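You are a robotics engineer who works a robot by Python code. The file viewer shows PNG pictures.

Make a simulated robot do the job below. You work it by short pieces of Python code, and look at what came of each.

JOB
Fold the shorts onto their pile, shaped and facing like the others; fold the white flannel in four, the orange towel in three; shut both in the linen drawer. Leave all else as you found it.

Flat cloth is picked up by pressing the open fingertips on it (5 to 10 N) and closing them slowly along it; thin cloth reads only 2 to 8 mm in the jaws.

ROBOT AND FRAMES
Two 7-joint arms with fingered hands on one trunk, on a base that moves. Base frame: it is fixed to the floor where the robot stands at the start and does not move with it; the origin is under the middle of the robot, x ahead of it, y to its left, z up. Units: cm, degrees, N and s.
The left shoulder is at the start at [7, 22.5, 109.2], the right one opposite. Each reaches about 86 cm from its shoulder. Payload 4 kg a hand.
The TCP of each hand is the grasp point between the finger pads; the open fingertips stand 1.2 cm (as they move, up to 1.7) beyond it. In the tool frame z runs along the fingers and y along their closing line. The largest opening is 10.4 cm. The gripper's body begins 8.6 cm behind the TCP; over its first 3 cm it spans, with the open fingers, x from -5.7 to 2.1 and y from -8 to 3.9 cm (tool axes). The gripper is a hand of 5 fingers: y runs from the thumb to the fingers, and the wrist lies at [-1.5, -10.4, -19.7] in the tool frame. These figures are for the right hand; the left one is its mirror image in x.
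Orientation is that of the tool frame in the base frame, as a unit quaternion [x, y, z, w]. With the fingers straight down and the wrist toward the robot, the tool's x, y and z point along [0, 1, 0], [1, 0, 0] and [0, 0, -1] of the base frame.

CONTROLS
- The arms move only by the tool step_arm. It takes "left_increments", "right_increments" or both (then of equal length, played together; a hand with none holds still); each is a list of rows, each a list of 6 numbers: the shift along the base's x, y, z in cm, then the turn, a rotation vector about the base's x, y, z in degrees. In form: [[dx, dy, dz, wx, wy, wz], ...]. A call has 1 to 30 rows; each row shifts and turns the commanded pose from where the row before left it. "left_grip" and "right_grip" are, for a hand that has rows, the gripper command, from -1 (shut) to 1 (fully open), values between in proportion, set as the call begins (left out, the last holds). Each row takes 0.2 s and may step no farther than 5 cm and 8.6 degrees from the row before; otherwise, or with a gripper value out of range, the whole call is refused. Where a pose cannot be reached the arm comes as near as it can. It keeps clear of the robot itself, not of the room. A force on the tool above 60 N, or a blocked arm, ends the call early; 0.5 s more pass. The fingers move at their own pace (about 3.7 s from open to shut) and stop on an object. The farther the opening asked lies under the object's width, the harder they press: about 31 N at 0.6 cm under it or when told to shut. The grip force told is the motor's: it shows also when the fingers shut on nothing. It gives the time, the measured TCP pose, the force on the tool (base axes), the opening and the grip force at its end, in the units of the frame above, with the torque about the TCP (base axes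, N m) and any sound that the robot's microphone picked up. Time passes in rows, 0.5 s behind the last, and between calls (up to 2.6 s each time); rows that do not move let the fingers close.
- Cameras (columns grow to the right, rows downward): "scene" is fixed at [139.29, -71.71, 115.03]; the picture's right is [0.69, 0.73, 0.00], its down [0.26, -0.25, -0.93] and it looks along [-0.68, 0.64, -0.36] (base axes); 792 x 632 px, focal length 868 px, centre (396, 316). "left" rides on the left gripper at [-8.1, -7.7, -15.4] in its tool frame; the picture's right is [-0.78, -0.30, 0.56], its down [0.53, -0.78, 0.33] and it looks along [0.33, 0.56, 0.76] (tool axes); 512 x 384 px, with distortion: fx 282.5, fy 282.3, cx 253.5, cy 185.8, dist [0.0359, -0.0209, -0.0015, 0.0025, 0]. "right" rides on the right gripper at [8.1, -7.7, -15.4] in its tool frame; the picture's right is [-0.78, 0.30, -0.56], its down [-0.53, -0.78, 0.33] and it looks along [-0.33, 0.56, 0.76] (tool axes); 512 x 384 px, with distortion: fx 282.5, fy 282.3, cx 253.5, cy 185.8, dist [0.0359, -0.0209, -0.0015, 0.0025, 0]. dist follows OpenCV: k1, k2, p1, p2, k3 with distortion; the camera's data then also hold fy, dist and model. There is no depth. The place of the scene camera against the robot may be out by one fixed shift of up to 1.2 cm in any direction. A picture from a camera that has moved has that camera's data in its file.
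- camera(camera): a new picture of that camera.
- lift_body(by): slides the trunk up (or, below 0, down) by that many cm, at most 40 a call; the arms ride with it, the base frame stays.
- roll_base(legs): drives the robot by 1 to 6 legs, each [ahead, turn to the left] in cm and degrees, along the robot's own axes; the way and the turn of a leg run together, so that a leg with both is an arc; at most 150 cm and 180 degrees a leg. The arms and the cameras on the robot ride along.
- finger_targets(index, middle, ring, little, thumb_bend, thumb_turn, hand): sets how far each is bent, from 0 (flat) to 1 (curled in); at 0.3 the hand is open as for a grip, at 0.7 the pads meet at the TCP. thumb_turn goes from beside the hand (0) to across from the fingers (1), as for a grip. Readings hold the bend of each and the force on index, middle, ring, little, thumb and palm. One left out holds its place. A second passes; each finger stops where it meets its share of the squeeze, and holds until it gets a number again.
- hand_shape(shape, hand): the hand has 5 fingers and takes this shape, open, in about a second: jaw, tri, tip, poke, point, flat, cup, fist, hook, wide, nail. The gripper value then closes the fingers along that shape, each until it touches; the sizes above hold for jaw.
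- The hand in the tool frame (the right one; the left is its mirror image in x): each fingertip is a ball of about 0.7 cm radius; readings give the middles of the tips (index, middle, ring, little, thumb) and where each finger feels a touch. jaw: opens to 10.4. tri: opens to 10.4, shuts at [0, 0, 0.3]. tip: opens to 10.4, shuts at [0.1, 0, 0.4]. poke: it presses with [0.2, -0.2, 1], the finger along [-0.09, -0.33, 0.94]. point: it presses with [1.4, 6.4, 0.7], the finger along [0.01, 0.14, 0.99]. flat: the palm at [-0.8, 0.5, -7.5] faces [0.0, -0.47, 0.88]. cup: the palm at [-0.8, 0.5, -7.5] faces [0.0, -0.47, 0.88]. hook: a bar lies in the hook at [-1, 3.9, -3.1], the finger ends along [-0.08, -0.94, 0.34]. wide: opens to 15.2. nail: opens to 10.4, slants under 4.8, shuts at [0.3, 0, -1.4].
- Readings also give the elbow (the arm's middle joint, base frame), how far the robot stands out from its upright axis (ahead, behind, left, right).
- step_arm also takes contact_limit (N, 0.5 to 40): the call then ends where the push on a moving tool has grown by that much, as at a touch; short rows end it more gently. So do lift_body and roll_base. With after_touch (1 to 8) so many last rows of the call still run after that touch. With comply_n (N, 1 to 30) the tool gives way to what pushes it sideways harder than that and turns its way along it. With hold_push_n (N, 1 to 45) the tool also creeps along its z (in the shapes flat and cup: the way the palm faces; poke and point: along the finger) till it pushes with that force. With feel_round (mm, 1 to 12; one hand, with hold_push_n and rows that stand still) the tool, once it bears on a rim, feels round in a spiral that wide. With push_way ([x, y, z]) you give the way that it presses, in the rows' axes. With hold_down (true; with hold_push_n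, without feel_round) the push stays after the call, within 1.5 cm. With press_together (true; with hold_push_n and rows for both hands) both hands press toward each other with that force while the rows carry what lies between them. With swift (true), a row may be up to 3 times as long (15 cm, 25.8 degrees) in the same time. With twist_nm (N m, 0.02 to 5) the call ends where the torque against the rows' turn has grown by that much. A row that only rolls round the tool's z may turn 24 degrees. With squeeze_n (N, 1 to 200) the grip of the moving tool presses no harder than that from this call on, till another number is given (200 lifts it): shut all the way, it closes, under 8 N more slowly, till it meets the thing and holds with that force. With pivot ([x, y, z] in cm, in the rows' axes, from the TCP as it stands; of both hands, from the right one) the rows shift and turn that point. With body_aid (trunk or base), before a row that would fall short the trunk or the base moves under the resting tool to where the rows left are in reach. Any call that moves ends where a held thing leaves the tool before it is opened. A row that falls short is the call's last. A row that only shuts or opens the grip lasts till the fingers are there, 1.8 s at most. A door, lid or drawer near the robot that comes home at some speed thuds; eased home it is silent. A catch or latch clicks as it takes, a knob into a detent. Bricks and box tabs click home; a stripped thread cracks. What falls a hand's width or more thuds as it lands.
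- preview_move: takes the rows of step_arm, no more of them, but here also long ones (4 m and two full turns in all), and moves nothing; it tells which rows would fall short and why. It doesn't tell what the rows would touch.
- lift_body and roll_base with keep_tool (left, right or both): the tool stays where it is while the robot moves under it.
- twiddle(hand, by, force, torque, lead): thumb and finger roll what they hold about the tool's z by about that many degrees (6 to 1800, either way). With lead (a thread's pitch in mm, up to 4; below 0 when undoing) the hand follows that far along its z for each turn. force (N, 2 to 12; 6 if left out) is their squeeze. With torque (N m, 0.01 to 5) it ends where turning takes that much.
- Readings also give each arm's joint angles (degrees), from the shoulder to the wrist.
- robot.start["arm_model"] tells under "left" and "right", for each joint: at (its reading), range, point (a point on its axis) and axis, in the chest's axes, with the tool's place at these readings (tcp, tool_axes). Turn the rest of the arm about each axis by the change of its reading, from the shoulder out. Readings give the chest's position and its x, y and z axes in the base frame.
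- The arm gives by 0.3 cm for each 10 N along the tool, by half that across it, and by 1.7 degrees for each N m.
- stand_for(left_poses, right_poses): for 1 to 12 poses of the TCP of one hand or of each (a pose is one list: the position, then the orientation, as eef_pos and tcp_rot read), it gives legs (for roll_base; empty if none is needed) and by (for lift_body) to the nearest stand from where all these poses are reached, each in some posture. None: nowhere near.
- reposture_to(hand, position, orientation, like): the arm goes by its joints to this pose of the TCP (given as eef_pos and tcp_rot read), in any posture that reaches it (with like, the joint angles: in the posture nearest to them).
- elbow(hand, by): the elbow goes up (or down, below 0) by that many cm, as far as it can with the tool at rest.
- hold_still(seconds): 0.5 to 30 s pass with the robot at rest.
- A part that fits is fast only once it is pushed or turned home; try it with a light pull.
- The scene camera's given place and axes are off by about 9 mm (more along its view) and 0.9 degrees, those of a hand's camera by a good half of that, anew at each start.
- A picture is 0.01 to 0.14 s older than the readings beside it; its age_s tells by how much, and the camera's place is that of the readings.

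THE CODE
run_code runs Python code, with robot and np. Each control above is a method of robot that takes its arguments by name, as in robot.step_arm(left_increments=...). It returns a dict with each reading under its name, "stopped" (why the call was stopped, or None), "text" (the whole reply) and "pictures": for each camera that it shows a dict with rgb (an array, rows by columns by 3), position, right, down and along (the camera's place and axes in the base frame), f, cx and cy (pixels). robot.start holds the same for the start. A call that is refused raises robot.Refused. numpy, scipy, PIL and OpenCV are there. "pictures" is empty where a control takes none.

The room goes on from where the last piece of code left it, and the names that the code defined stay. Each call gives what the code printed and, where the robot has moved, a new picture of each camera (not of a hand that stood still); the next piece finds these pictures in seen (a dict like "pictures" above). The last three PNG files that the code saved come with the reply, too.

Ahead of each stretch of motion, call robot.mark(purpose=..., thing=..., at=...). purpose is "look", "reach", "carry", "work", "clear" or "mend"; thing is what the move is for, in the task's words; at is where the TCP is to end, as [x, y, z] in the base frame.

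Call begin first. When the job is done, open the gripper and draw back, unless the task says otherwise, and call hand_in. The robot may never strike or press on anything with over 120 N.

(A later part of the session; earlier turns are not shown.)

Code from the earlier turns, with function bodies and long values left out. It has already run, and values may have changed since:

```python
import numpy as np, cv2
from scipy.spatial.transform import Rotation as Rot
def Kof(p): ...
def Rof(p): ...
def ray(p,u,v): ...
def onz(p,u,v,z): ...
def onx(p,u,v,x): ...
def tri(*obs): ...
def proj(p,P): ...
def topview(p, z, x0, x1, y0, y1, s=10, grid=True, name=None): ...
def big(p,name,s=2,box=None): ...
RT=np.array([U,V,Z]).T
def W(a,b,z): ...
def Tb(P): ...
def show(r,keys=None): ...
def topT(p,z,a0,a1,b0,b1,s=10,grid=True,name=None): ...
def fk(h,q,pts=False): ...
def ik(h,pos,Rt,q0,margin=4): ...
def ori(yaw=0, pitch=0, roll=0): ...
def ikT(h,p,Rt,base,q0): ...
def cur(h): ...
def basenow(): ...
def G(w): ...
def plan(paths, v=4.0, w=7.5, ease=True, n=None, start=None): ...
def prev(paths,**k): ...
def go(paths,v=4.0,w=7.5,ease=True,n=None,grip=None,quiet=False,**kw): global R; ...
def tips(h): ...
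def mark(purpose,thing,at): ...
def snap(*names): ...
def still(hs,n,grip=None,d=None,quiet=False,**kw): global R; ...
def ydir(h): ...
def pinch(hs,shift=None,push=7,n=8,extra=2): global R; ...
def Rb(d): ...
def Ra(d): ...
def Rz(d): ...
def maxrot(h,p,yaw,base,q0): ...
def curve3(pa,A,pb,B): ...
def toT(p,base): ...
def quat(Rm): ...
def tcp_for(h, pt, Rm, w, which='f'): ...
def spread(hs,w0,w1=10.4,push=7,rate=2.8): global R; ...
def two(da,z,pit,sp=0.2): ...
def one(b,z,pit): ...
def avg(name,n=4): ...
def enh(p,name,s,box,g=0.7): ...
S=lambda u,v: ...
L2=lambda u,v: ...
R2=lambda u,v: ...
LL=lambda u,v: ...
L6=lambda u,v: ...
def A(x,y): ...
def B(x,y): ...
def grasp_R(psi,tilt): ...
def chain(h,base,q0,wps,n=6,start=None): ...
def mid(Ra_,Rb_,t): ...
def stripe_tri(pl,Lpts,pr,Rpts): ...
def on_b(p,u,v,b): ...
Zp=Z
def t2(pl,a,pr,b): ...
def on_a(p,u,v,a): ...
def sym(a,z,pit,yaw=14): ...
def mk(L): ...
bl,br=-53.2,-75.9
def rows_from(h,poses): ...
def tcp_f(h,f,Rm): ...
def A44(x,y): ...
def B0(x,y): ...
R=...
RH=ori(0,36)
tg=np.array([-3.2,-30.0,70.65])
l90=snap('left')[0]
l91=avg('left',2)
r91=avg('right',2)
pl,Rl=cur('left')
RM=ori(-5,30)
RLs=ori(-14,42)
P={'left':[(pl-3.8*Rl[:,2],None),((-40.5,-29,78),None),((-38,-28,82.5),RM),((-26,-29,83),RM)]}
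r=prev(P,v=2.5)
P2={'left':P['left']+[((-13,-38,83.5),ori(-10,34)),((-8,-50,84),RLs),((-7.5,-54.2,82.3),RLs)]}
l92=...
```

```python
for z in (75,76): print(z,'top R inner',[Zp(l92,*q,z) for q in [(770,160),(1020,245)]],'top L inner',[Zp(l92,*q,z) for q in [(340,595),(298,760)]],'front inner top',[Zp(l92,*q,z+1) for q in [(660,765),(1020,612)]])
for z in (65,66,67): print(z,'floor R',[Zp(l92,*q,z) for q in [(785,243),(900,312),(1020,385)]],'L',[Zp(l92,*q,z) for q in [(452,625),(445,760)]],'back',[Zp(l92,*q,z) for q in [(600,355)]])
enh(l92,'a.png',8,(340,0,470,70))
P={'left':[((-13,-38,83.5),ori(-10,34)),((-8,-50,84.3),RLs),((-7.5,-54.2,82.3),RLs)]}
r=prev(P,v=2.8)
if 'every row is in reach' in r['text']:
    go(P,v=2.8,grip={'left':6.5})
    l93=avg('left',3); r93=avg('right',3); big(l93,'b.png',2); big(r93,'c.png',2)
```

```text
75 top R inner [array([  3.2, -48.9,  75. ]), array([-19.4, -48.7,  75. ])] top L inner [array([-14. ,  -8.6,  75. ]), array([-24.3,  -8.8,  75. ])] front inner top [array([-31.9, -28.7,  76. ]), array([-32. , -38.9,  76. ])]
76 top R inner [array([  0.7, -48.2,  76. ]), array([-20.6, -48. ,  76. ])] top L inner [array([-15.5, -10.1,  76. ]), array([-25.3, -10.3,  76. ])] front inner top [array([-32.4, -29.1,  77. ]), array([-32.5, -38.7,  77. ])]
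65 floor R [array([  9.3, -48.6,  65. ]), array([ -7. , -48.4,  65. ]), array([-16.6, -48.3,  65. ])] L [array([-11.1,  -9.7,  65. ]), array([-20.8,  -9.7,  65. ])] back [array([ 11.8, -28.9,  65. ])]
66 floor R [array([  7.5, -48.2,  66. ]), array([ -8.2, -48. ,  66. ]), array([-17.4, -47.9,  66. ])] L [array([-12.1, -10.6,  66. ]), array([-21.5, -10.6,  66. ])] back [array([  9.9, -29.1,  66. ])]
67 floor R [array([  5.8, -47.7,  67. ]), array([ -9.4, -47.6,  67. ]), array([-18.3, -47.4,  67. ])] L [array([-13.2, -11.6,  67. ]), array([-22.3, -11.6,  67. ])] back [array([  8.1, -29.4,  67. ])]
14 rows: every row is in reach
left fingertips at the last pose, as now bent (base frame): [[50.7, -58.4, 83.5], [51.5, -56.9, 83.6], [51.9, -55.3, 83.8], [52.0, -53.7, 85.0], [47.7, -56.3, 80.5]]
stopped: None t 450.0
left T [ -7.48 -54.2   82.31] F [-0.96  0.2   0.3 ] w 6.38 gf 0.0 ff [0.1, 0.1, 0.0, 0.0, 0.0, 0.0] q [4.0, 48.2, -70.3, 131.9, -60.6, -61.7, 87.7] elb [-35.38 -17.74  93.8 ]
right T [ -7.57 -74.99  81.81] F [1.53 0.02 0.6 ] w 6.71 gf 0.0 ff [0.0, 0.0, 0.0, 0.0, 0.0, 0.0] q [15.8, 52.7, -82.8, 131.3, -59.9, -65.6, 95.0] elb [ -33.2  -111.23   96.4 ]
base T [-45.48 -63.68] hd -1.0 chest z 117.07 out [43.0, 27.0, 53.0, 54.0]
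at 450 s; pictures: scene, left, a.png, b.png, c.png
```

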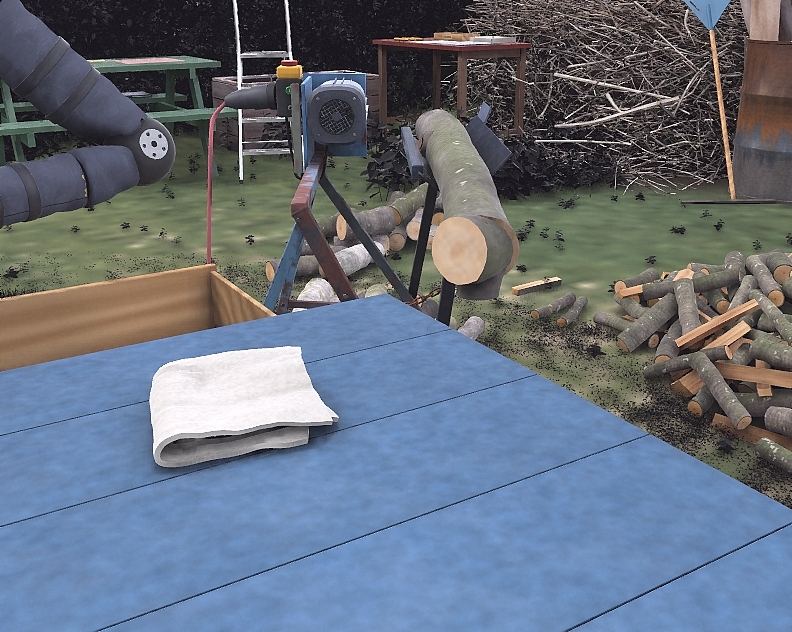

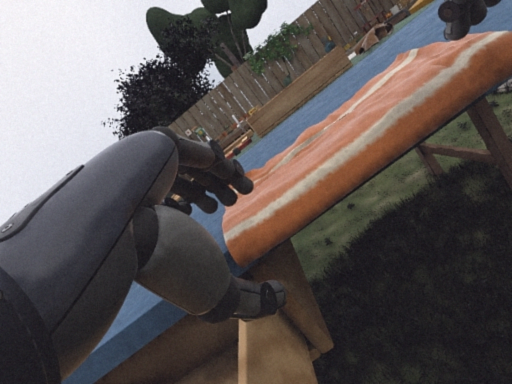

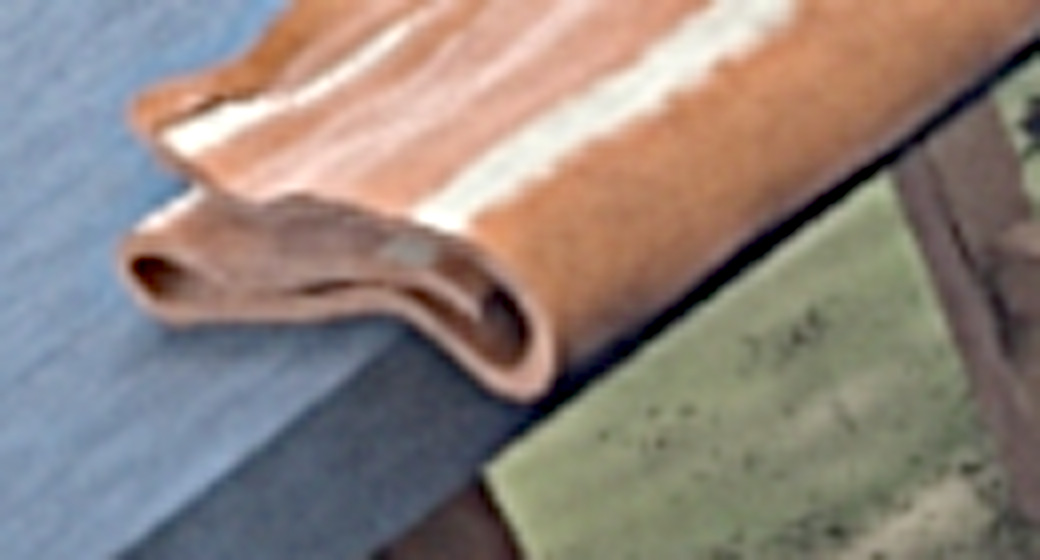

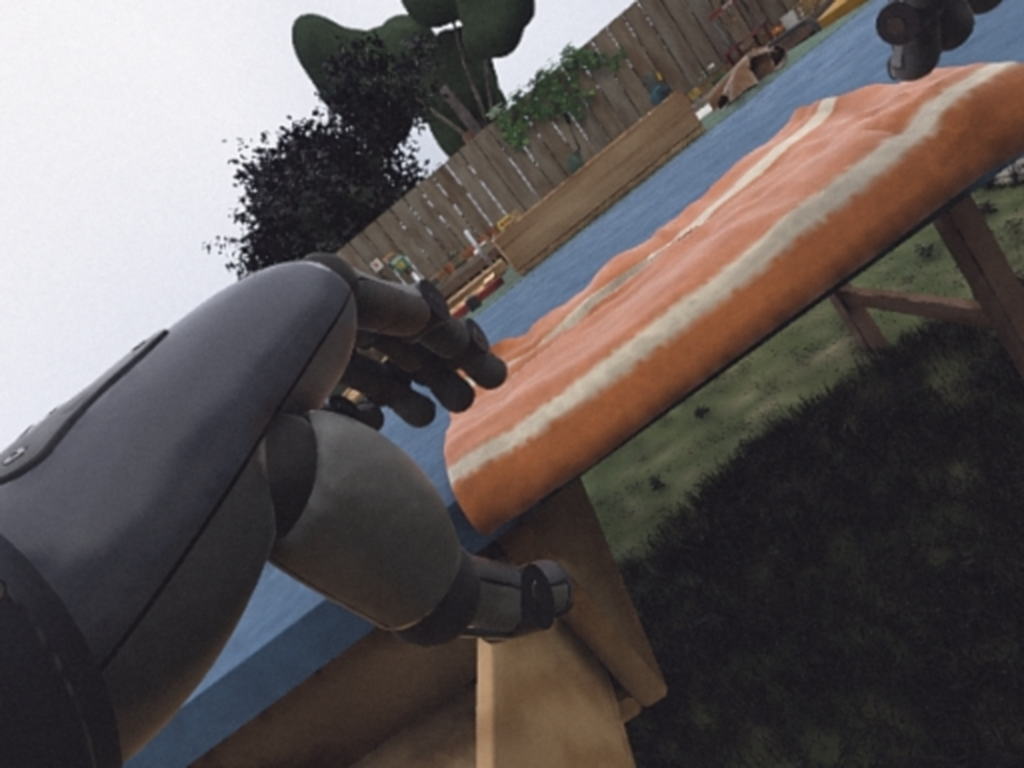

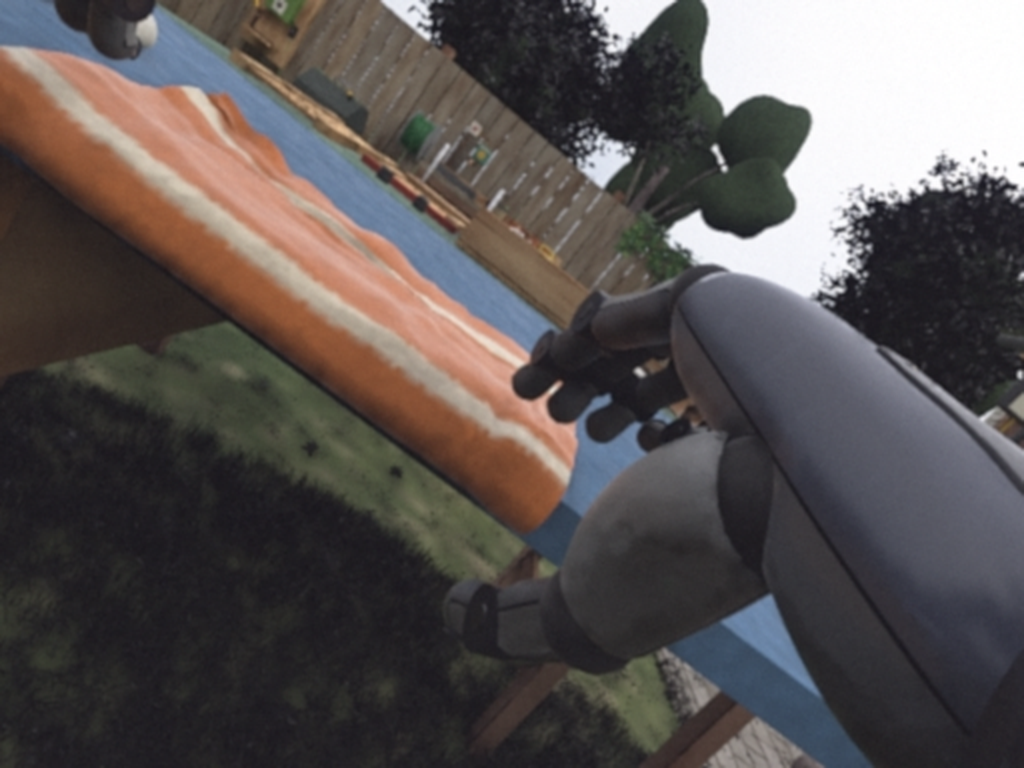

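```python
show(R)
print(basenow())
```

```text
stopped: None t 450.0
left T [ -7.48 -54.2   82.31] F [-0.96  0.2   0.3 ] w 6.38 gf 0.0 ff [0.1, 0.1, 0.0, 0.0, 0.0, 0.0] q [4.0, 48.2, -70.3, 131.9, -60.6, -61.7, 87.7] elb [-35.38 -17.74  93.8 ]
right T [ -7.57 -74.99  81.81] F [1.53 0.02 0.6 ] w 6.71 gf 0.0 ff [0.0, 0.0, 0.0, 0.0, 0.0, 0.0] q [15.8, 52.7, -82.8, 131.3, -59.9, -65.6, 95.0] elb [ -33.2  -111.23   96.4 ]
base T [-45.48 -63.68] hd -1.0 chest z 117.07 out [43.0, 27.0, 53.0, 54.0]
(np.float64(-45.47924043949541), np.float64(-63.46247307698121), np.float64(-0.9619779476274913), np.float64(117.07))
at 450 s; pictures: none, as the robot has not moved
```

```python
pl,pr,ps=snap('left','right','scene')
big(pl,'l.png'); big(pr,'r.png'); big(ps,'s.png',1.5)
for h in ['left','right']: print(h,tips(h).round(1))
print(bl,br)
```

```text
left [[ -4.5 -55.6  84.6]
 [ -4.2 -53.9  84.7]
 [ -3.9 -52.3  85. ]
 [ -4.2 -50.7  86. ]
 [-10.3 -53.5  79.3]]
right [[ -4.5 -73.8  84.2]
 [ -4.2 -75.3  84.2]
 [ -4.  -76.9  84.4]
 [ -4.5 -78.5  85.3]
 [-10.3 -75.7  78.9]]
-53.2 -75.9
at 450 s; pictures: l.png, r.png, s.png
```

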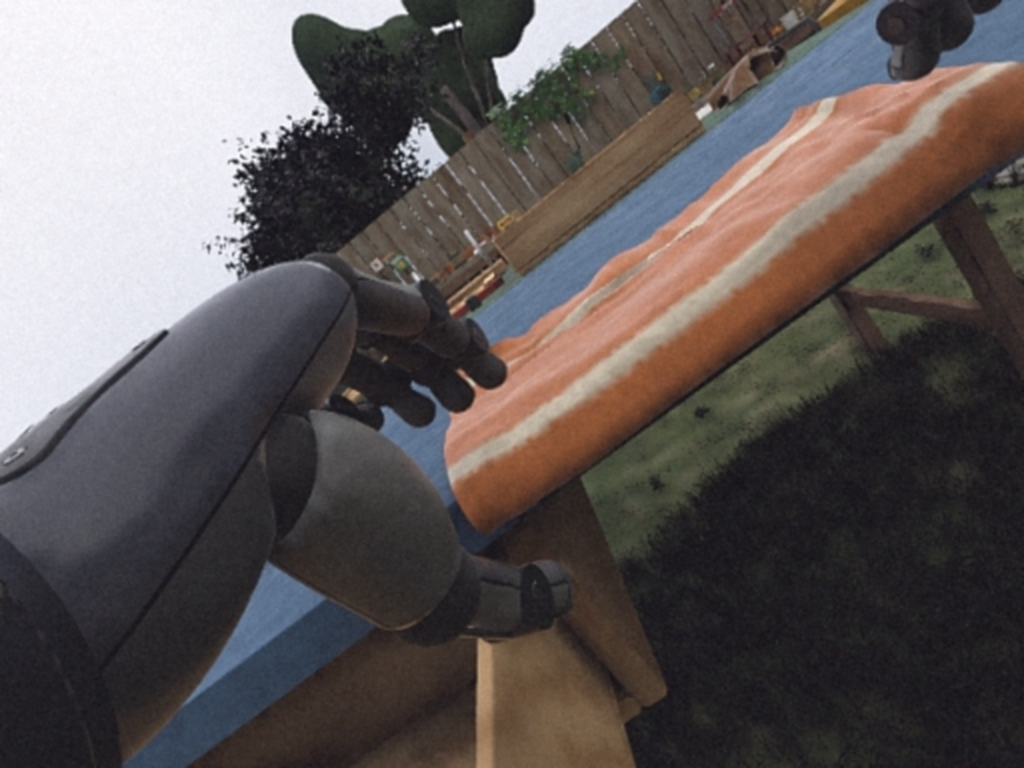

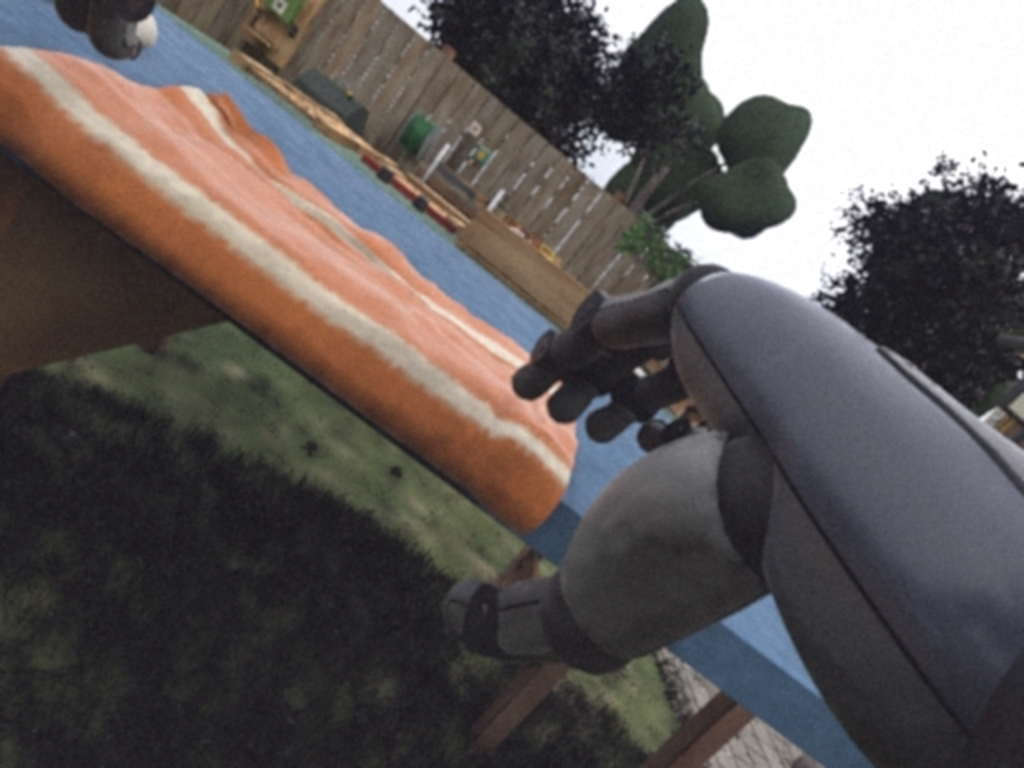

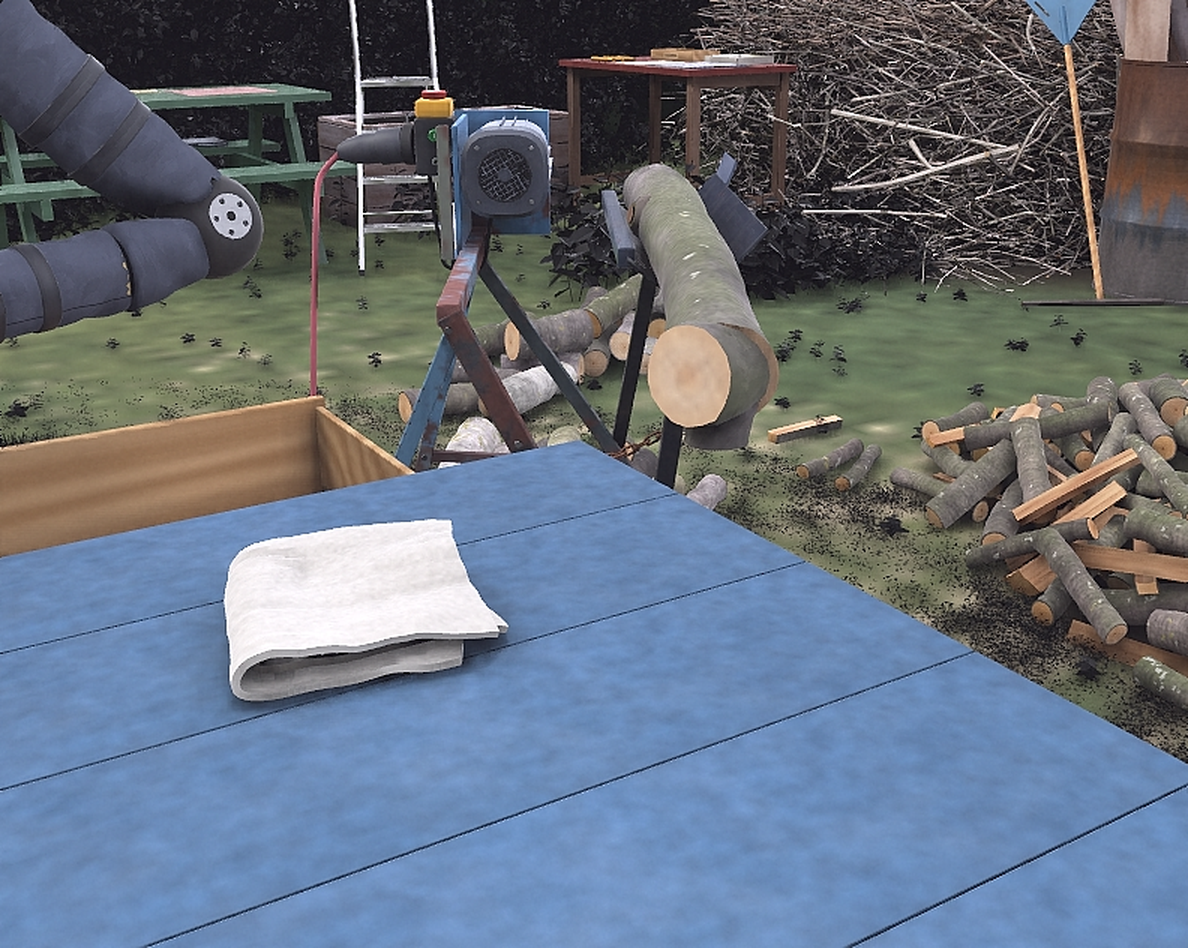

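```python
for j in robot.start['arm_model']['left']['joints'] if 'joints' in robot.start['arm_model']['left'] else robot.start['arm_model']['left']: print(j)
def on_tool_x(p,h,x,y,xt=0):
    P,Rm=cur(h)
    o=Tb(p['position']); q=on_a(p,x/2,y/2,0.0); d=np.array(q)-o
    ot=Rm.T@(o-P); dt=Rm.T@d; s=(xt-ot[0])/dt[0]
    return (ot+s*dt).round(1),(o+s*d).round(1)
for n,(x,y) in dict(tip=(548,590),j1=(500,600),j2=(440,595),base=(370,520),root=(290,470)).items():
    print(n,on_tool_x(pl,'left',x,y))
for n,(x,y) in dict(tip=(488,368),j1=(455,335),j2=(420,305),base=(340,285)).items():
    print(n,on_tool_x(pl,'left',x,y,-0.6))
for pit in [42,55,65]:
  for cz in [117,108]:
    print('pitch',pit,'cz',cz)
    b0=basenow()
    for h,bb,yw in [('left',-53.6,-14),('right',-75.7,14)]:
        chain(h,(b0[0],b0[1],b0[2],cz),R[h+'_joint angles'],[((-1.3,bb,80.5),ori(yw,pit))])
```

```text
at
range
point
axis
slides
tcp
tool_axes
tip (array([ 0. , -3.7, -0. ]), array([-10.2, -53.5,  79.8]))
j1 (array([ 0. , -4.1, -2.7]), array([-12.2, -53. ,  81.6]))
j2 (array([ 0., -4., -5.]), array([-13.6, -52.6,  83.3]))
base (array([ 0. , -2.5, -6.8]), array([-13.7, -52.6,  85.7]))
root (array([ 0. , -1.7, -8.7]), array([-14.3, -52.5,  87.7]))
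tip (array([-0.6,  4.3,  0. ]), array([ -4.5, -55.6,  85.1]))
j1 (array([-0.6,  5.1, -1.6]), array([ -5. , -55.5,  86.9]))
j2 (array([-0.6,  5.6, -3.3]), array([ -5.7, -55.3,  88.5]))
base (array([-0.6,  4.1, -7. ]), array([ -9.1, -54.4,  90.3]))
pitch 42 cz 117
left [ -1.3 -53.6  80.5] [ 11.  46. -67. 123. -54. -56.  90.] err 0.0 jump 2 elb [-33. -19.  93.]
right [ -1.3 -75.7  80.5] [ 22.  51. -79. 123. -54. -58.  98.] err 0.0 jump 2 elb [ -31. -111.   97.]
pitch 42 cz 108
left [ -1.3 -53.6  80.5] [-20.  14. -21. 138. -16. -38.  20.] err 2.8 jump 31 elb [-47. -34.  77.]
right [ -1.3 -75.7  80.5] [  51.   56. -101.  138.  -39.  -72.   97.] err 2.6 jump 14 elb [ -24. -112.   95.]
pitch 55 cz 117
left [ -1.3 -53.6  80.5] [  8.  45. -69. 115. -79. -57. 108.] err 0.0 jump 4 elb [-34. -19.  93.]
right [ -1.3 -75.7  80.5] [ 19.  49. -81. 115. -76. -62. 113.] err 0.0 jump 3 elb [ -32. -110.   95.]
pitch 55 cz 108
left [ -1.3 -53.6  80.5] [-22.  22. -26. 132. -56. -23.  63.] err 2.3 jump 28 elb [-48. -29.  79.]
right [ -1.3 -75.7  80.5] [ 32.  55. -88. 132. -63. -68. 102.] err 2.1 jump 11 elb [ -28. -112.   91.]
pitch 65 cz 117
left [ -1.3 -53.6  80.5] [  9.  42. -72. 107. -94. -63. 120.] err 0.0 jump 6 elb [-33. -20.  92.]
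right [ -1.3 -75.7  80.5] [ 18.  46. -84. 107. -90. -68. 123.] err 0.0 jump 5 elb [ -31. -109.   94.]
pitch 65 cz 108
left [ -1.3 -53.6  80.5] [-13.  35. -40. 125. -92. -38. 104.] err 1.9 jump 24 elb [-43. -23.  81.]
right [ -1.3 -75.7  80.5] [ 26.  53. -86. 125. -79. -68. 111.] err 1.7 jump 9 elb [ -30. -111.   89.]
at 450 s; pictures: none, as the robot has not moved
```

```python
print(robot.start['arm_model']['left']['range'])
P={'left':[((-5.2,-54.0,80.6),ori(-14,53)),((-2.5,-54.0,80.4),ori(-14,55)),((0.5,-54.0,80.4),ori(-14,55))],
   'right':[((-5.2,-75.2,80.6),ori(14,53)),((-2.5,-75.2,80.4),ori(14,55)),((0.5,-75.2,80.4),ori(14,55))]}
r=prev(P,v=1.0,w=3)
if 'every row is in reach' in r['text']:
    mark('reach','orange towel',(0.5,-54.0,80.4))
    go(P,v=1.0,w=3,grip={'left':7.4,'right':7.4},contact_limit=9)
    for h in ['left','right']: print(h,tips(h).round(1))
    pl,pr=snap('left','right'); big(pl,'l.png'); big(pr,'r.png')
```

```text
[[-66.0, 170.0], [-23.0, 147.0], [-147.0, 147.0], [2.0, 144.0], [-164.0, 164.0], [-115.0, 115.0], [-172.0, 172.0]]
11 rows: every row is in reach
left fingertips at the last pose, as now bent (base frame): [[59.1, -60.1, 83.3], [59.8, -58.6, 83.3], [60.2, -57.0, 83.6], [60.1, -55.3, 84.5], [55.1, -57.6, 76.8]]
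right fingertips at the last pose, as now bent (base frame): [[55.3, -78.6, 83.4], [55.3, -80.3, 83.4], [55.1, -81.9, 83.6], [54.1, -83.4, 84.3], [50.6, -79.3, 76.9]]
stopped: None t 454.1
left T [  0.47 -53.94  80.47] F [-1.8  -0.18 -1.3 ] w 7.33 gf 0.0 ff [0.0, 0.1, 0.0, 0.0, 0.1, 0.1] q [9.5, 43.1, -68.1, 113.2, -77.5, -55.2, 108.2] elb [-32.87 -19.97  92.3 ]
right T [  0.51 -75.23  80.34] F [ 1.65 -0.06 -0.4 ] w 7.63 gf 0.1 ff [0.0, 0.1, 0.0, 0.0, 0.0, 0.1] q [19.3, 47.1, -79.1, 112.7, -75.5, -59.2, 113.2] elb [ -31.01 -109.03   94.7 ]
base T [-45.48 -63.68] hd -1.0 chest z 117.14 out [50.0, 27.0, 51.0, 52.0]
left [[  3.1 -55.2  83.9]
 [  3.6 -53.5  83.9]
 [  3.6 -52.   84.1]
 [  3.  -50.2  85. ]
 [ -1.8 -53.3  76.6]]
right [[  3.1 -73.9  83.7]
 [  3.6 -75.6  83.7]
 [  3.7 -77.3  83.9]
 [  3.  -79.   84.7]
 [ -1.8 -75.8  76.5]]
at 454 s; pictures: scene, right, left, l.png, r.png
```

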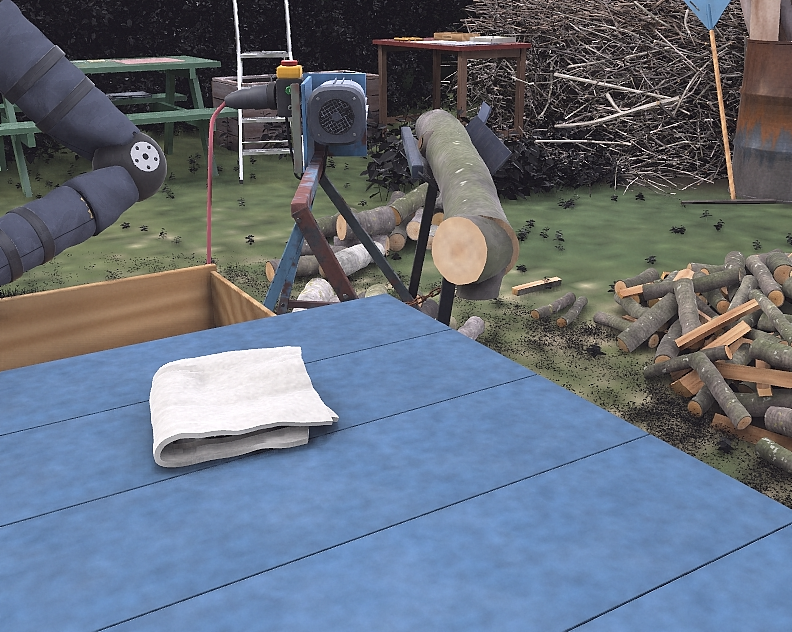

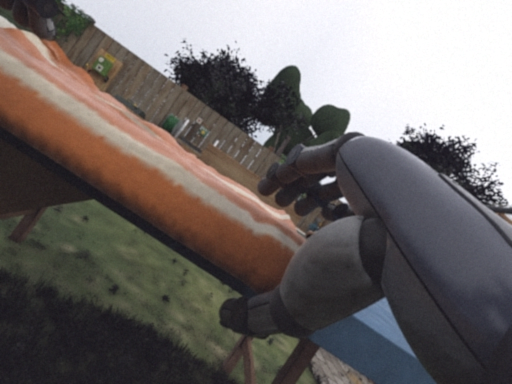

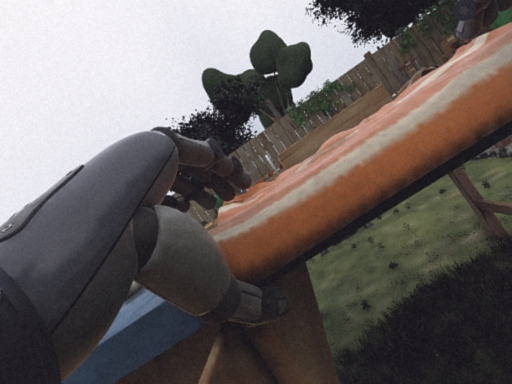

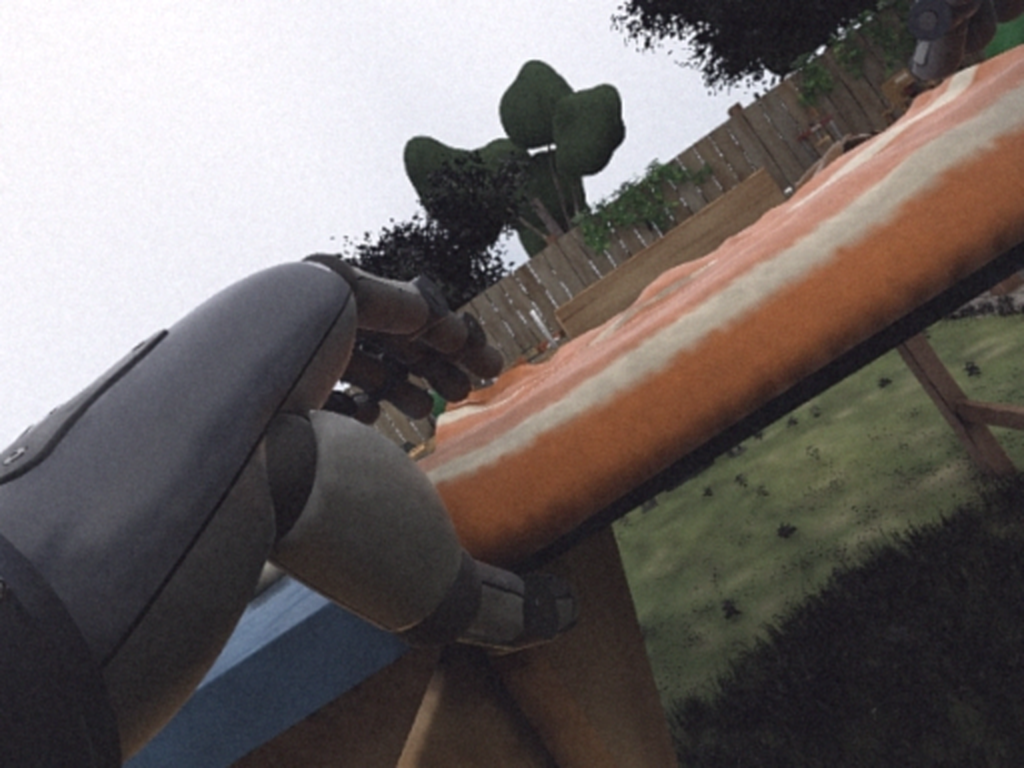

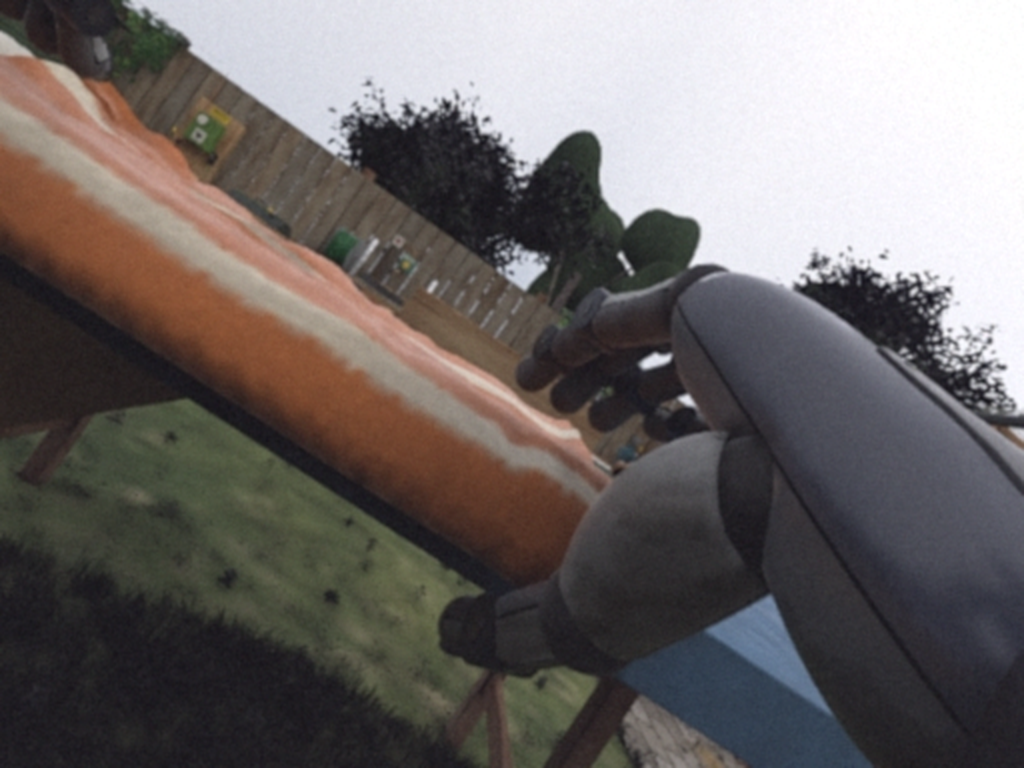

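```python
N=14; PP={'left':[],'right':[]}
for i in range(1,N+1):
    w=max(0.3,7.45-0.56*i); zt=76.55+(81.3-76.55)*min(1,i/9); at=-1.7+0.8*np.clip((i-8)/4,0,1)
    for h,yw,bb in [('left',-14,-53.35),('right',14,-75.8)]:
        Rm=ori(yw,55); p=np.array([at,bb,zt])-Rm@np.array([0,-(w/2+0.8),0.3]); PP[h].append((p,Rm))
for x in PP['left']: print(x[0].round(2))
```

```text
[  0.42 -53.88  80.73]
[  0.27 -53.84  81.03]
[  0.11 -53.8   81.32]
[ -0.04 -53.76  81.62]
[ -0.2  -53.72  81.92]
[ -0.36 -53.69  82.22]
[ -0.51 -53.65  82.52]
[ -0.67 -53.61  82.82]
[ -0.62 -53.57  83.11]
[ -0.58 -53.53  82.89]
[ -0.53 -53.49  82.66]
[ -0.49 -53.45  82.43]
[ -0.61 -53.42  82.25]
[ -0.61 -53.42  82.25]
at 454 s; pictures: none, as the robot has not moved
```

```python
N=14; PP={'left':[],'right':[]}
for i in range(1,N+1):
    w=max(0.3,7.45-0.56*i); zt=76.55+(81.4-76.55)*min(1,i/11); at=-1.7+0.7*np.clip((i-9)/3,0,1)
    for h,yw,bb in [('left',-14,-53.35),('right',14,-75.8)]:
        Rm=ori(yw,55); p=np.array([at,bb,zt])-Rm@np.array([0,-(w/2+0.8),0.3]); PP[h].append((p,Rm))
mark('reach','orange towel',PP['left'][-1][0])
R=robot.step_arm(left_increments=rows_from('left',PP['left'])+[[0]*6]*2,right_increments=rows_from('right',PP['right'])+[[0]*6]*2,left_grip=-1,right_grip=-1)
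show(R)
for h in ['left','right']: print(h,tips(h).round(1))
pl,pr=snap('left','right'); big(pl,'l.png'); big(pr,'r.png')
```

```text
stopped: None t 457.8
left T [ -0.66 -53.48  82.25] F [-0.84  0.13  0.8 ] w 0.0 gf 16.9 ff [0.0, 0.1, 0.0, 0.0, 0.0, 0.1] q [8.2, 45.3, -67.4, 117.8, -76.4, -56.0, 105.2] elb [-33.49 -18.98  93.  ]
right T [ -0.72 -75.78  82.36] F [ 1.7   0.67 -0.7 ] w 0.0 gf 31.3 ff [0.0, 0.1, 0.1, 0.0, 0.0, 0.0] q [19.3, 49.7, -79.8, 118.0, -73.8, -61.2, 110.3] elb [ -31.39 -110.13   95.7 ]
base T [-45.48 -63.68] hd -1.0 chest z 117.15 out [48.0, 27.0, 52.0, 53.0]
left [[ -0.3 -54.5  82.3]
 [  0.3 -52.6  82.4]
 [  0.  -50.7  82.2]
 [ -0.4 -49.2  83.1]
 [ -1.1 -53.4  81. ]]
right [[ -0.4 -74.9  82.5]
 [  0.3 -76.8  82.5]
 [ -0.1 -78.3  82.4]
 [  1.6 -79.6  86.3]
 [ -1.3 -75.9  81. ]]
at 458 s; pictures: scene, right, left, l.png, r.png
```

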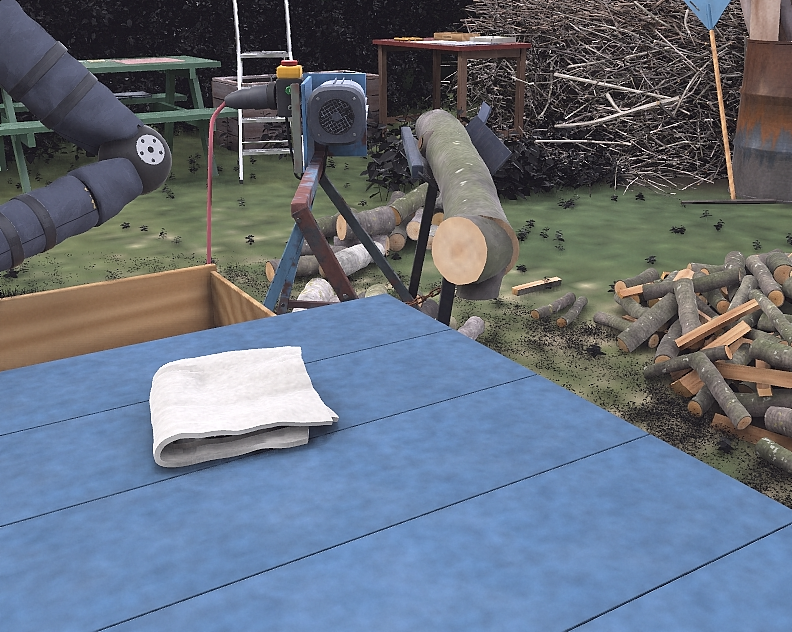

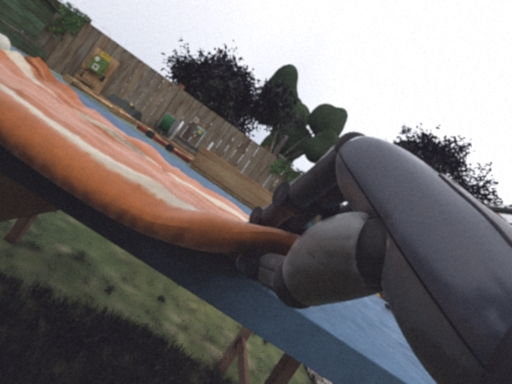

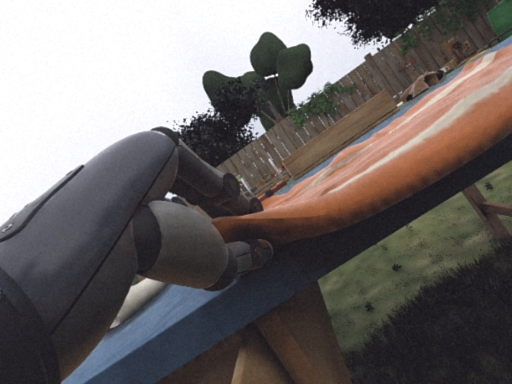

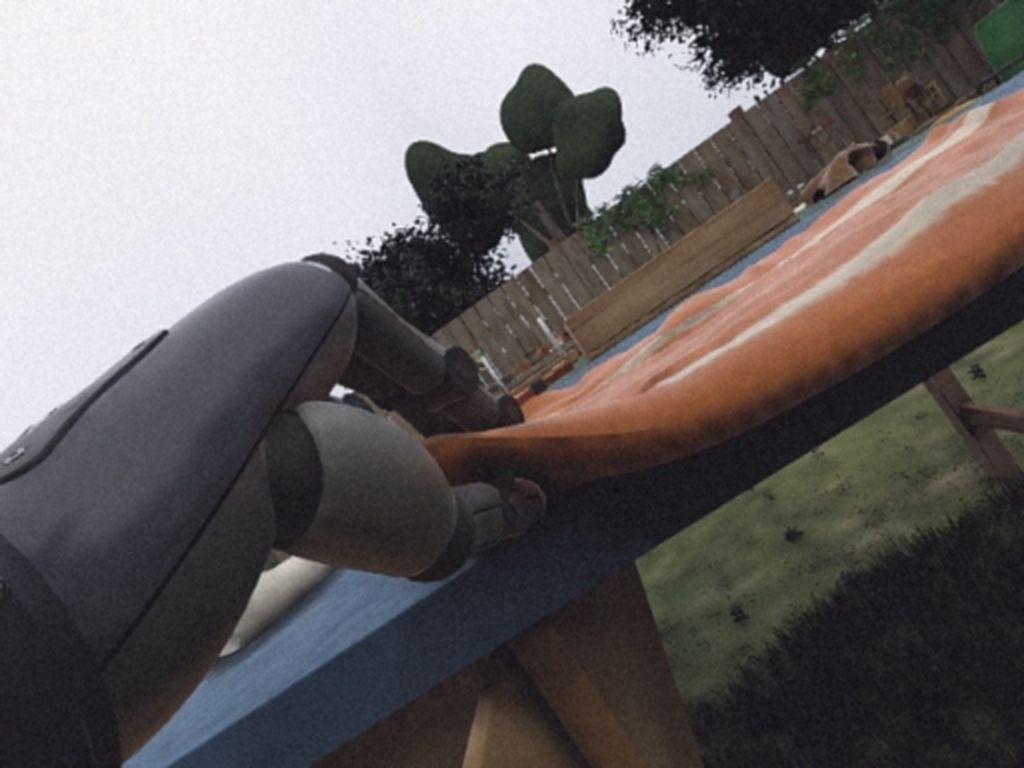

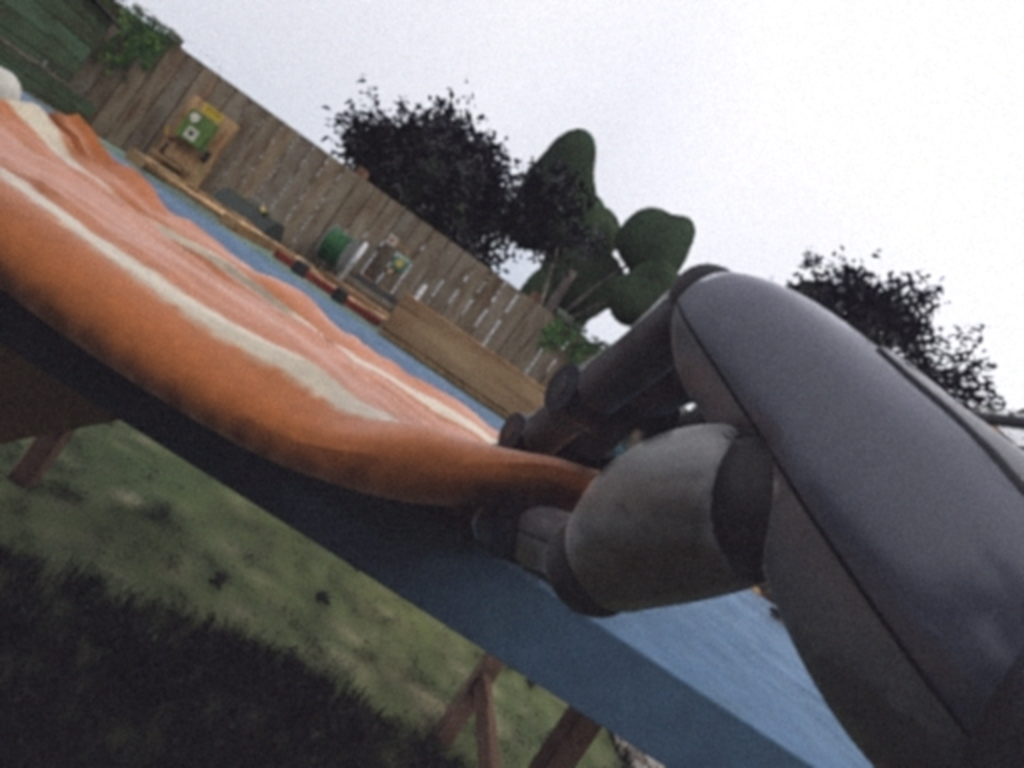

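```python
def pose7(p,Rm): return list(W(*p))+Rot.from_matrix(RT@Rm).as_quat().tolist()
L=[pose7((-5,-18.1,90),ori(-14,35)),pose7((-4.5,-18.1,77),ori(-14,35)),pose7((-12,-18.1,68.5),ori(-14,18))]
Rr=[pose7((-5,-40.4,90),ori(14,35)),pose7((-4.5,-40.4,77),ori(14,35)),pose7((-12,-40.4,68.5),ori(14,18))]
r=robot.stand_for(left_poses=L,right_poses=Rr); print(r['text'])
print(R['text'])
```

```text
legs: [[0.0, -90.0], [-15.0, 0.0], [0.0, 90.0]]
by: 0.0
time: 457.8
left_eef_pos: [56.04, -57.77, 82.25]
left_tcp_rot: [0.753, 0.469, 0.247, 0.391]
left_ft_force: [-0.8, 0.3, 0.8]
left_mean force: [-1.03, 0.24, 0.86]
left_torque: [0.12, 0.06, 0.25]
left_gripper_width: 0.0
left_finger_force: 16.9
left_shape: jaw
left_bend: [0.68, 0.7, 0.72, 0.72, 0.69, 1.0]
left_finger forces: [0.0, 0.1, 0.0, 0.0, 0.0, 0.1]
left_fingertips: [[-0.93, 0.37, 0.5], [1.09, 0.5, 0.54], [2.81, -0.02, 0.02], [4.23, 0.26, -1.16], [-0.08, -1.3, 0.37]]
left_joint angles: [8.2, 45.3, -67.4, 117.8, -76.4, -56.0, 105.2]
left_elbow: [31.1, -17.2, 93.0]
right_eef_pos: [51.34, -79.57, 82.36]
right_tcp_rot: [0.617, 0.637, 0.331, 0.322]
right_ft_force: [1.8, 0.3, -0.7]
right_mean force: [1.83, 0.31, -0.68]
right_torque: [-0.07, -0.16, 0.14]
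right_gripper_width: 0.0
right_finger_force: 31.3
right_shape: jaw
right_bend: [0.69, 0.7, 0.72, 0.46, 0.67, 1.0]
right_finger forces: [0.0, 0.1, 0.1, 0.0, 0.0, 0.0]
right_fingertips: [[0.72, 0.4, 0.37], [-1.23, 0.54, 0.52], [-2.61, 0.01, -0.04], [-4.28, 4.01, -1.21], [0.04, -1.43, 0.29]]
right_joint angles: [19.3, 49.7, -79.8, 118.0, -73.8, -61.2, 110.3]
right_elbow: [14.2, -106.8, 95.7]
left joints allow a turn about the tool's z of: [280.0, -130.0]
right joints allow a turn about the tool's z of: [160.0, -120.0]
trunk travel left (down, up): [-66.6, 27.4]
robot x, y, heading: [10.07, -58.43, -13.0]
stands out: [48.0, 27.0, 52.0, 53.0]
chest position: [10.12, -58.23, 117.15]
chest axes: [[0.9745, -0.2243, -0.0001], [0.2243, 0.9745, 0.0], [0.0001, 0.0, 1.0]]
at 458 s; pictures: scene
```

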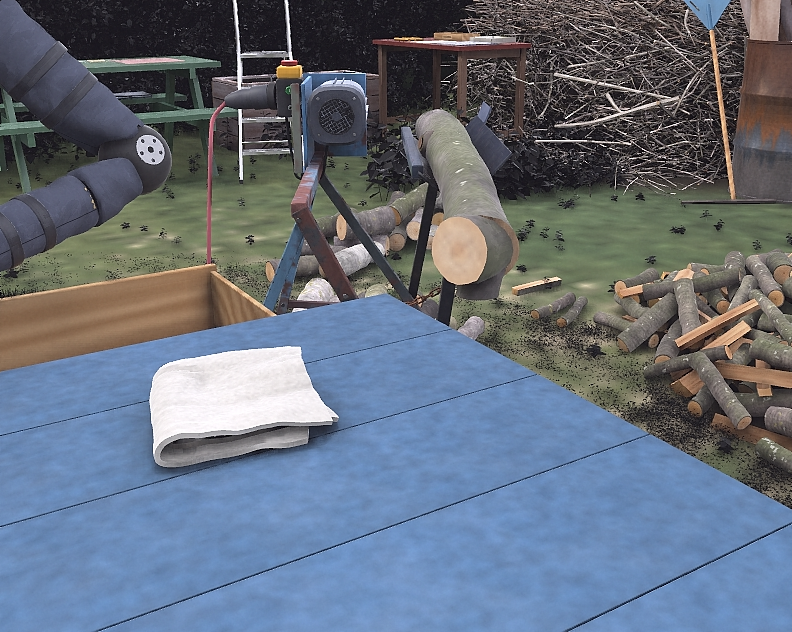

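```python
def after(base,legs):
    a,b,hd,cz=base
    for d,t in legs:
        n=30
        for i in range(n):
            hd+=t/n/2; a+=d/n*np.cos(np.radians(hd)); b+=d/n*np.sin(np.radians(hd)); hd+=t/n/2
    return (a,b,hd,cz)
def ride(p,Rm,b0,b1):
    Rr_=Rz(b1[2]-b0[2]); return Rr_@(np.array(p)-[b0[0],b0[1],b0[3]])+[b1[0],b1[1],b1[3]],Rr_@Rm
b0=basenow(); lift={}
for h,bb,yw in [('left',-53.5,-14),('right',-75.8,14)]:
    wp=[((1.5,bb,88),ori(yw,48)),((1.5,bb,96),ori(yw,40))]
    lift[h]=(chain(h,b0,R[h+'_joint angles'],wp),wp[-1])
for legs in [[[0,40]],[[-10,40]],[[0,50]],[[-18,-40],[0,65]],[[-25,-60],[0,75]]]:
    b1=after(b0,legs); print('== legs',legs,np.round(b1,1))
    for h,bb,yw in [('left',-18.1,-14),('right',-40.4,14)]:
        st=ride(*lift[h][1],b0,b1); print('  start',st[0].round(1))
        chain(h,b1,lift[h][0],[((-6,bb,92),ori(yw,35)),((-5,bb,77),ori(yw,35)),((-12,bb,68.5),ori(yw,18))],start=st)
```

```text
left [  1.5 -53.5  88. ] [ 16.  48. -64. 130. -50. -57.  86.] err 0.0 jump 5 elb [-30. -18.  95.]
left [  1.5 -53.5  96. ] [ 14.  39. -43. 140. -17. -63.  53.] err 1.3 jump 14 elb [-30. -22.  92.]
right [  1.5 -75.8  88. ] [ 28.  53. -76. 129. -50. -59.  95.] err 0.0 jump 4 elb [ -29. -112.   98.]
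right [  1.5 -75.8  96. ] [ 45.  55. -76. 140. -19. -67.  81.] err 1.1 jump 5 elb [ -25. -112.  103.]
== legs [[0, 40]] [-45.5 -63.5  39.  117.2]
  start [-15.9 -25.6  96. ]
left [ -6.  -18.1  92. ] [  83.   53. -108.  100.   40.    5.   40.] err 0.0 jump 32 elb [-53.  -9. 114.]
left [ -5.  -18.1  77. ] [ 60.  42. -99.  79.  38.  16.  29.] err 0.0 jump 5 elb [-50. -12. 104.]
left [-12.  -18.1  68.5] [  63.   43. -111.   80.   37.    7.   33.] err 0.0 jump 2 elb [-50. -11. 105.]
  start [ -1.6 -42.7  96. ]
right [ -6.  -40.4  92. ] [  23.   10.  -65.  124.  -52. -111.   62.] err 0.9 jump 14 elb [-13. -71.  87.]
right [ -5.  -40.4  77. ] [ 14.  15. -68. 104. -53. -96.  86.] err 0.0 jump 4 elb [-15. -76.  86.]
right [-12.  -40.4  68.5] [  9.  10. -67.  97. -43. -93.  89.] err 0.0 jump 2 elb [-19. -76.  85.]
== legs [[-10, 40]] [-54.7 -66.7  39.  117.2]
  start [-25.2 -28.8  96. ]
left [ -6.  -18.1  92. ] [  90.   35. -118.   76.   41.   15.   51.] err 0.0 jump 30 elb [-53. -14. 116.]
left [ -5.  -18.1  77. ] [  69.   23. -113.   50.   40.   28.   44.] err 0.0 jump 6 elb [-48. -18. 105.]
left [-12.  -18.1  68.5] [  71.   24. -126.   55.   37.   19.   50.] err 0.0 jump 2 elb [-49. -17. 106.]
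  start [-10.8 -45.9  96. ]
right [ -6.  -40.4  92. ] [  45.   22.  -72.  115.  -24. -110.   81.] err 0.0 jump 11 elb [-11. -74.  96.]
right [ -5.  -40.4  77. ] [ 36.  21. -79.  95. -32. -95.  98.] err 0.0 jump 4 elb [-14. -76.  92.]
right [-12.  -40.4  68.5] [ 30.  16. -77.  90. -22. -91.  99.] err 0.0 jump 2 elb [-18. -75.  89.]
== legs [[0, 50]] [-45.5 -63.5  49.  117.2]
  start [-22.9 -21.1  96. ]
left [ -6.  -18.1  92. ] [  89.   35. -115.   90.   44.   11.   42.] err 0.0 jump 29 elb [-53. -11. 116.]
left [ -5.  -18.1  77. ] [  68.   26. -111.   68.   41.   21.   34.] err 0.0 jump 5 elb [-49. -14. 105.]
left [-12.  -18.1  68.5] [  70.   26. -123.   70.   40.   13.   38.] err 0.0 jump 2 elb [-49. -14. 106.]
  start [ -5.8 -35.4  96. ]
right [ -6.  -40.4  92. ] [  14.   14.  -56.  131.  -59. -111.   59.] err 1.4 jump 14 elb [-13. -71.  86.]
right [ -5.  -40.4  77. ] [  5.  19. -57. 110. -58. -97.  85.] err 0.0 jump 5 elb [-14. -76.  86.]
right [-12.  -40.4  68.5] [  1.  13. -56. 103. -48. -93.  89.] err 0.0 jump 2 elb [-19. -76.  85.]
== legs [[-18, -40], [0, 65]] [-61.9 -57.2  24.  117.2]
  start [-23.6 -28.3  96. ]
left [ -6.  -18.1  92. ] [ 64.  48. -79.  91.  50. -11.  24.] err 0.0 jump 19 elb [-55.  -4. 107.]
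left [ -5.  -18.1  77. ] [ 53.  36. -83.  68.  45.   7.  21.] err 0.0 jump 5 elb [-52.  -8. 101.]
left [-12.  -18.1  68.5] [ 53.  39. -92.  71.  46.  -4.  23.] err 0.0 jump 2 elb [-53.  -8. 101.]
  start [-14.2 -48.5  96. ]
right [ -6.  -40.4  92. ] [ 49.  26. -73. 113. -17. -92.  79.] err 0.0 jump 7 elb [-20. -77.  98.]
right [ -5.  -40.4  77. ] [ 40.  24. -80.  93. -30. -77.  96.] err 0.0 jump 4 elb [-23. -77.  94.]
right [-12.  -40.4  68.5] [ 35.  20. -80.  90. -18. -76.  93.] err 0.0 jump 2 elb [-26. -76.  91.]
== legs [[-25, -60], [0, 75]] [-65.9 -51.2  14.  117.2]
  start [-23.2 -29.4  96. ]
left [ -6.  -18.1  92. ] [ 47.  50. -58.  97.  33. -22.  33.] err 0.0 jump 11 elb [-54.  -0. 103.]
left [ -5.  -18.1  77. ] [ 36.  38. -57.  76.  24.  -4.  29.] err 0.0 jump 5 elb [-53.  -5.  96.]
left [-12.  -18.1  68.5] [ 36.  42. -67.  78.  29. -14.  29.] err 0.0 jump 2 elb [-54.  -4.  97.]
  start [-17.4 -50.9  96. ]
right [ -6.  -40.4  92. ] [ 52.  26. -74. 108. -12. -79.  78.] err 0.0 jump 7 elb [-27. -77.  99.]
right [ -5.  -40.4  77. ] [ 42.  22. -80.  88. -29. -64.  93.] err 0.0 jump 4 elb [-30. -76.  94.]
right [-12.  -40.4  68.5] [ 38.  19. -82.  86. -15. -65.  89.] err 0.0 jump 2 elb [-32. -75.  92.]
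at 458 s; pictures: none, as the robot has not moved
```

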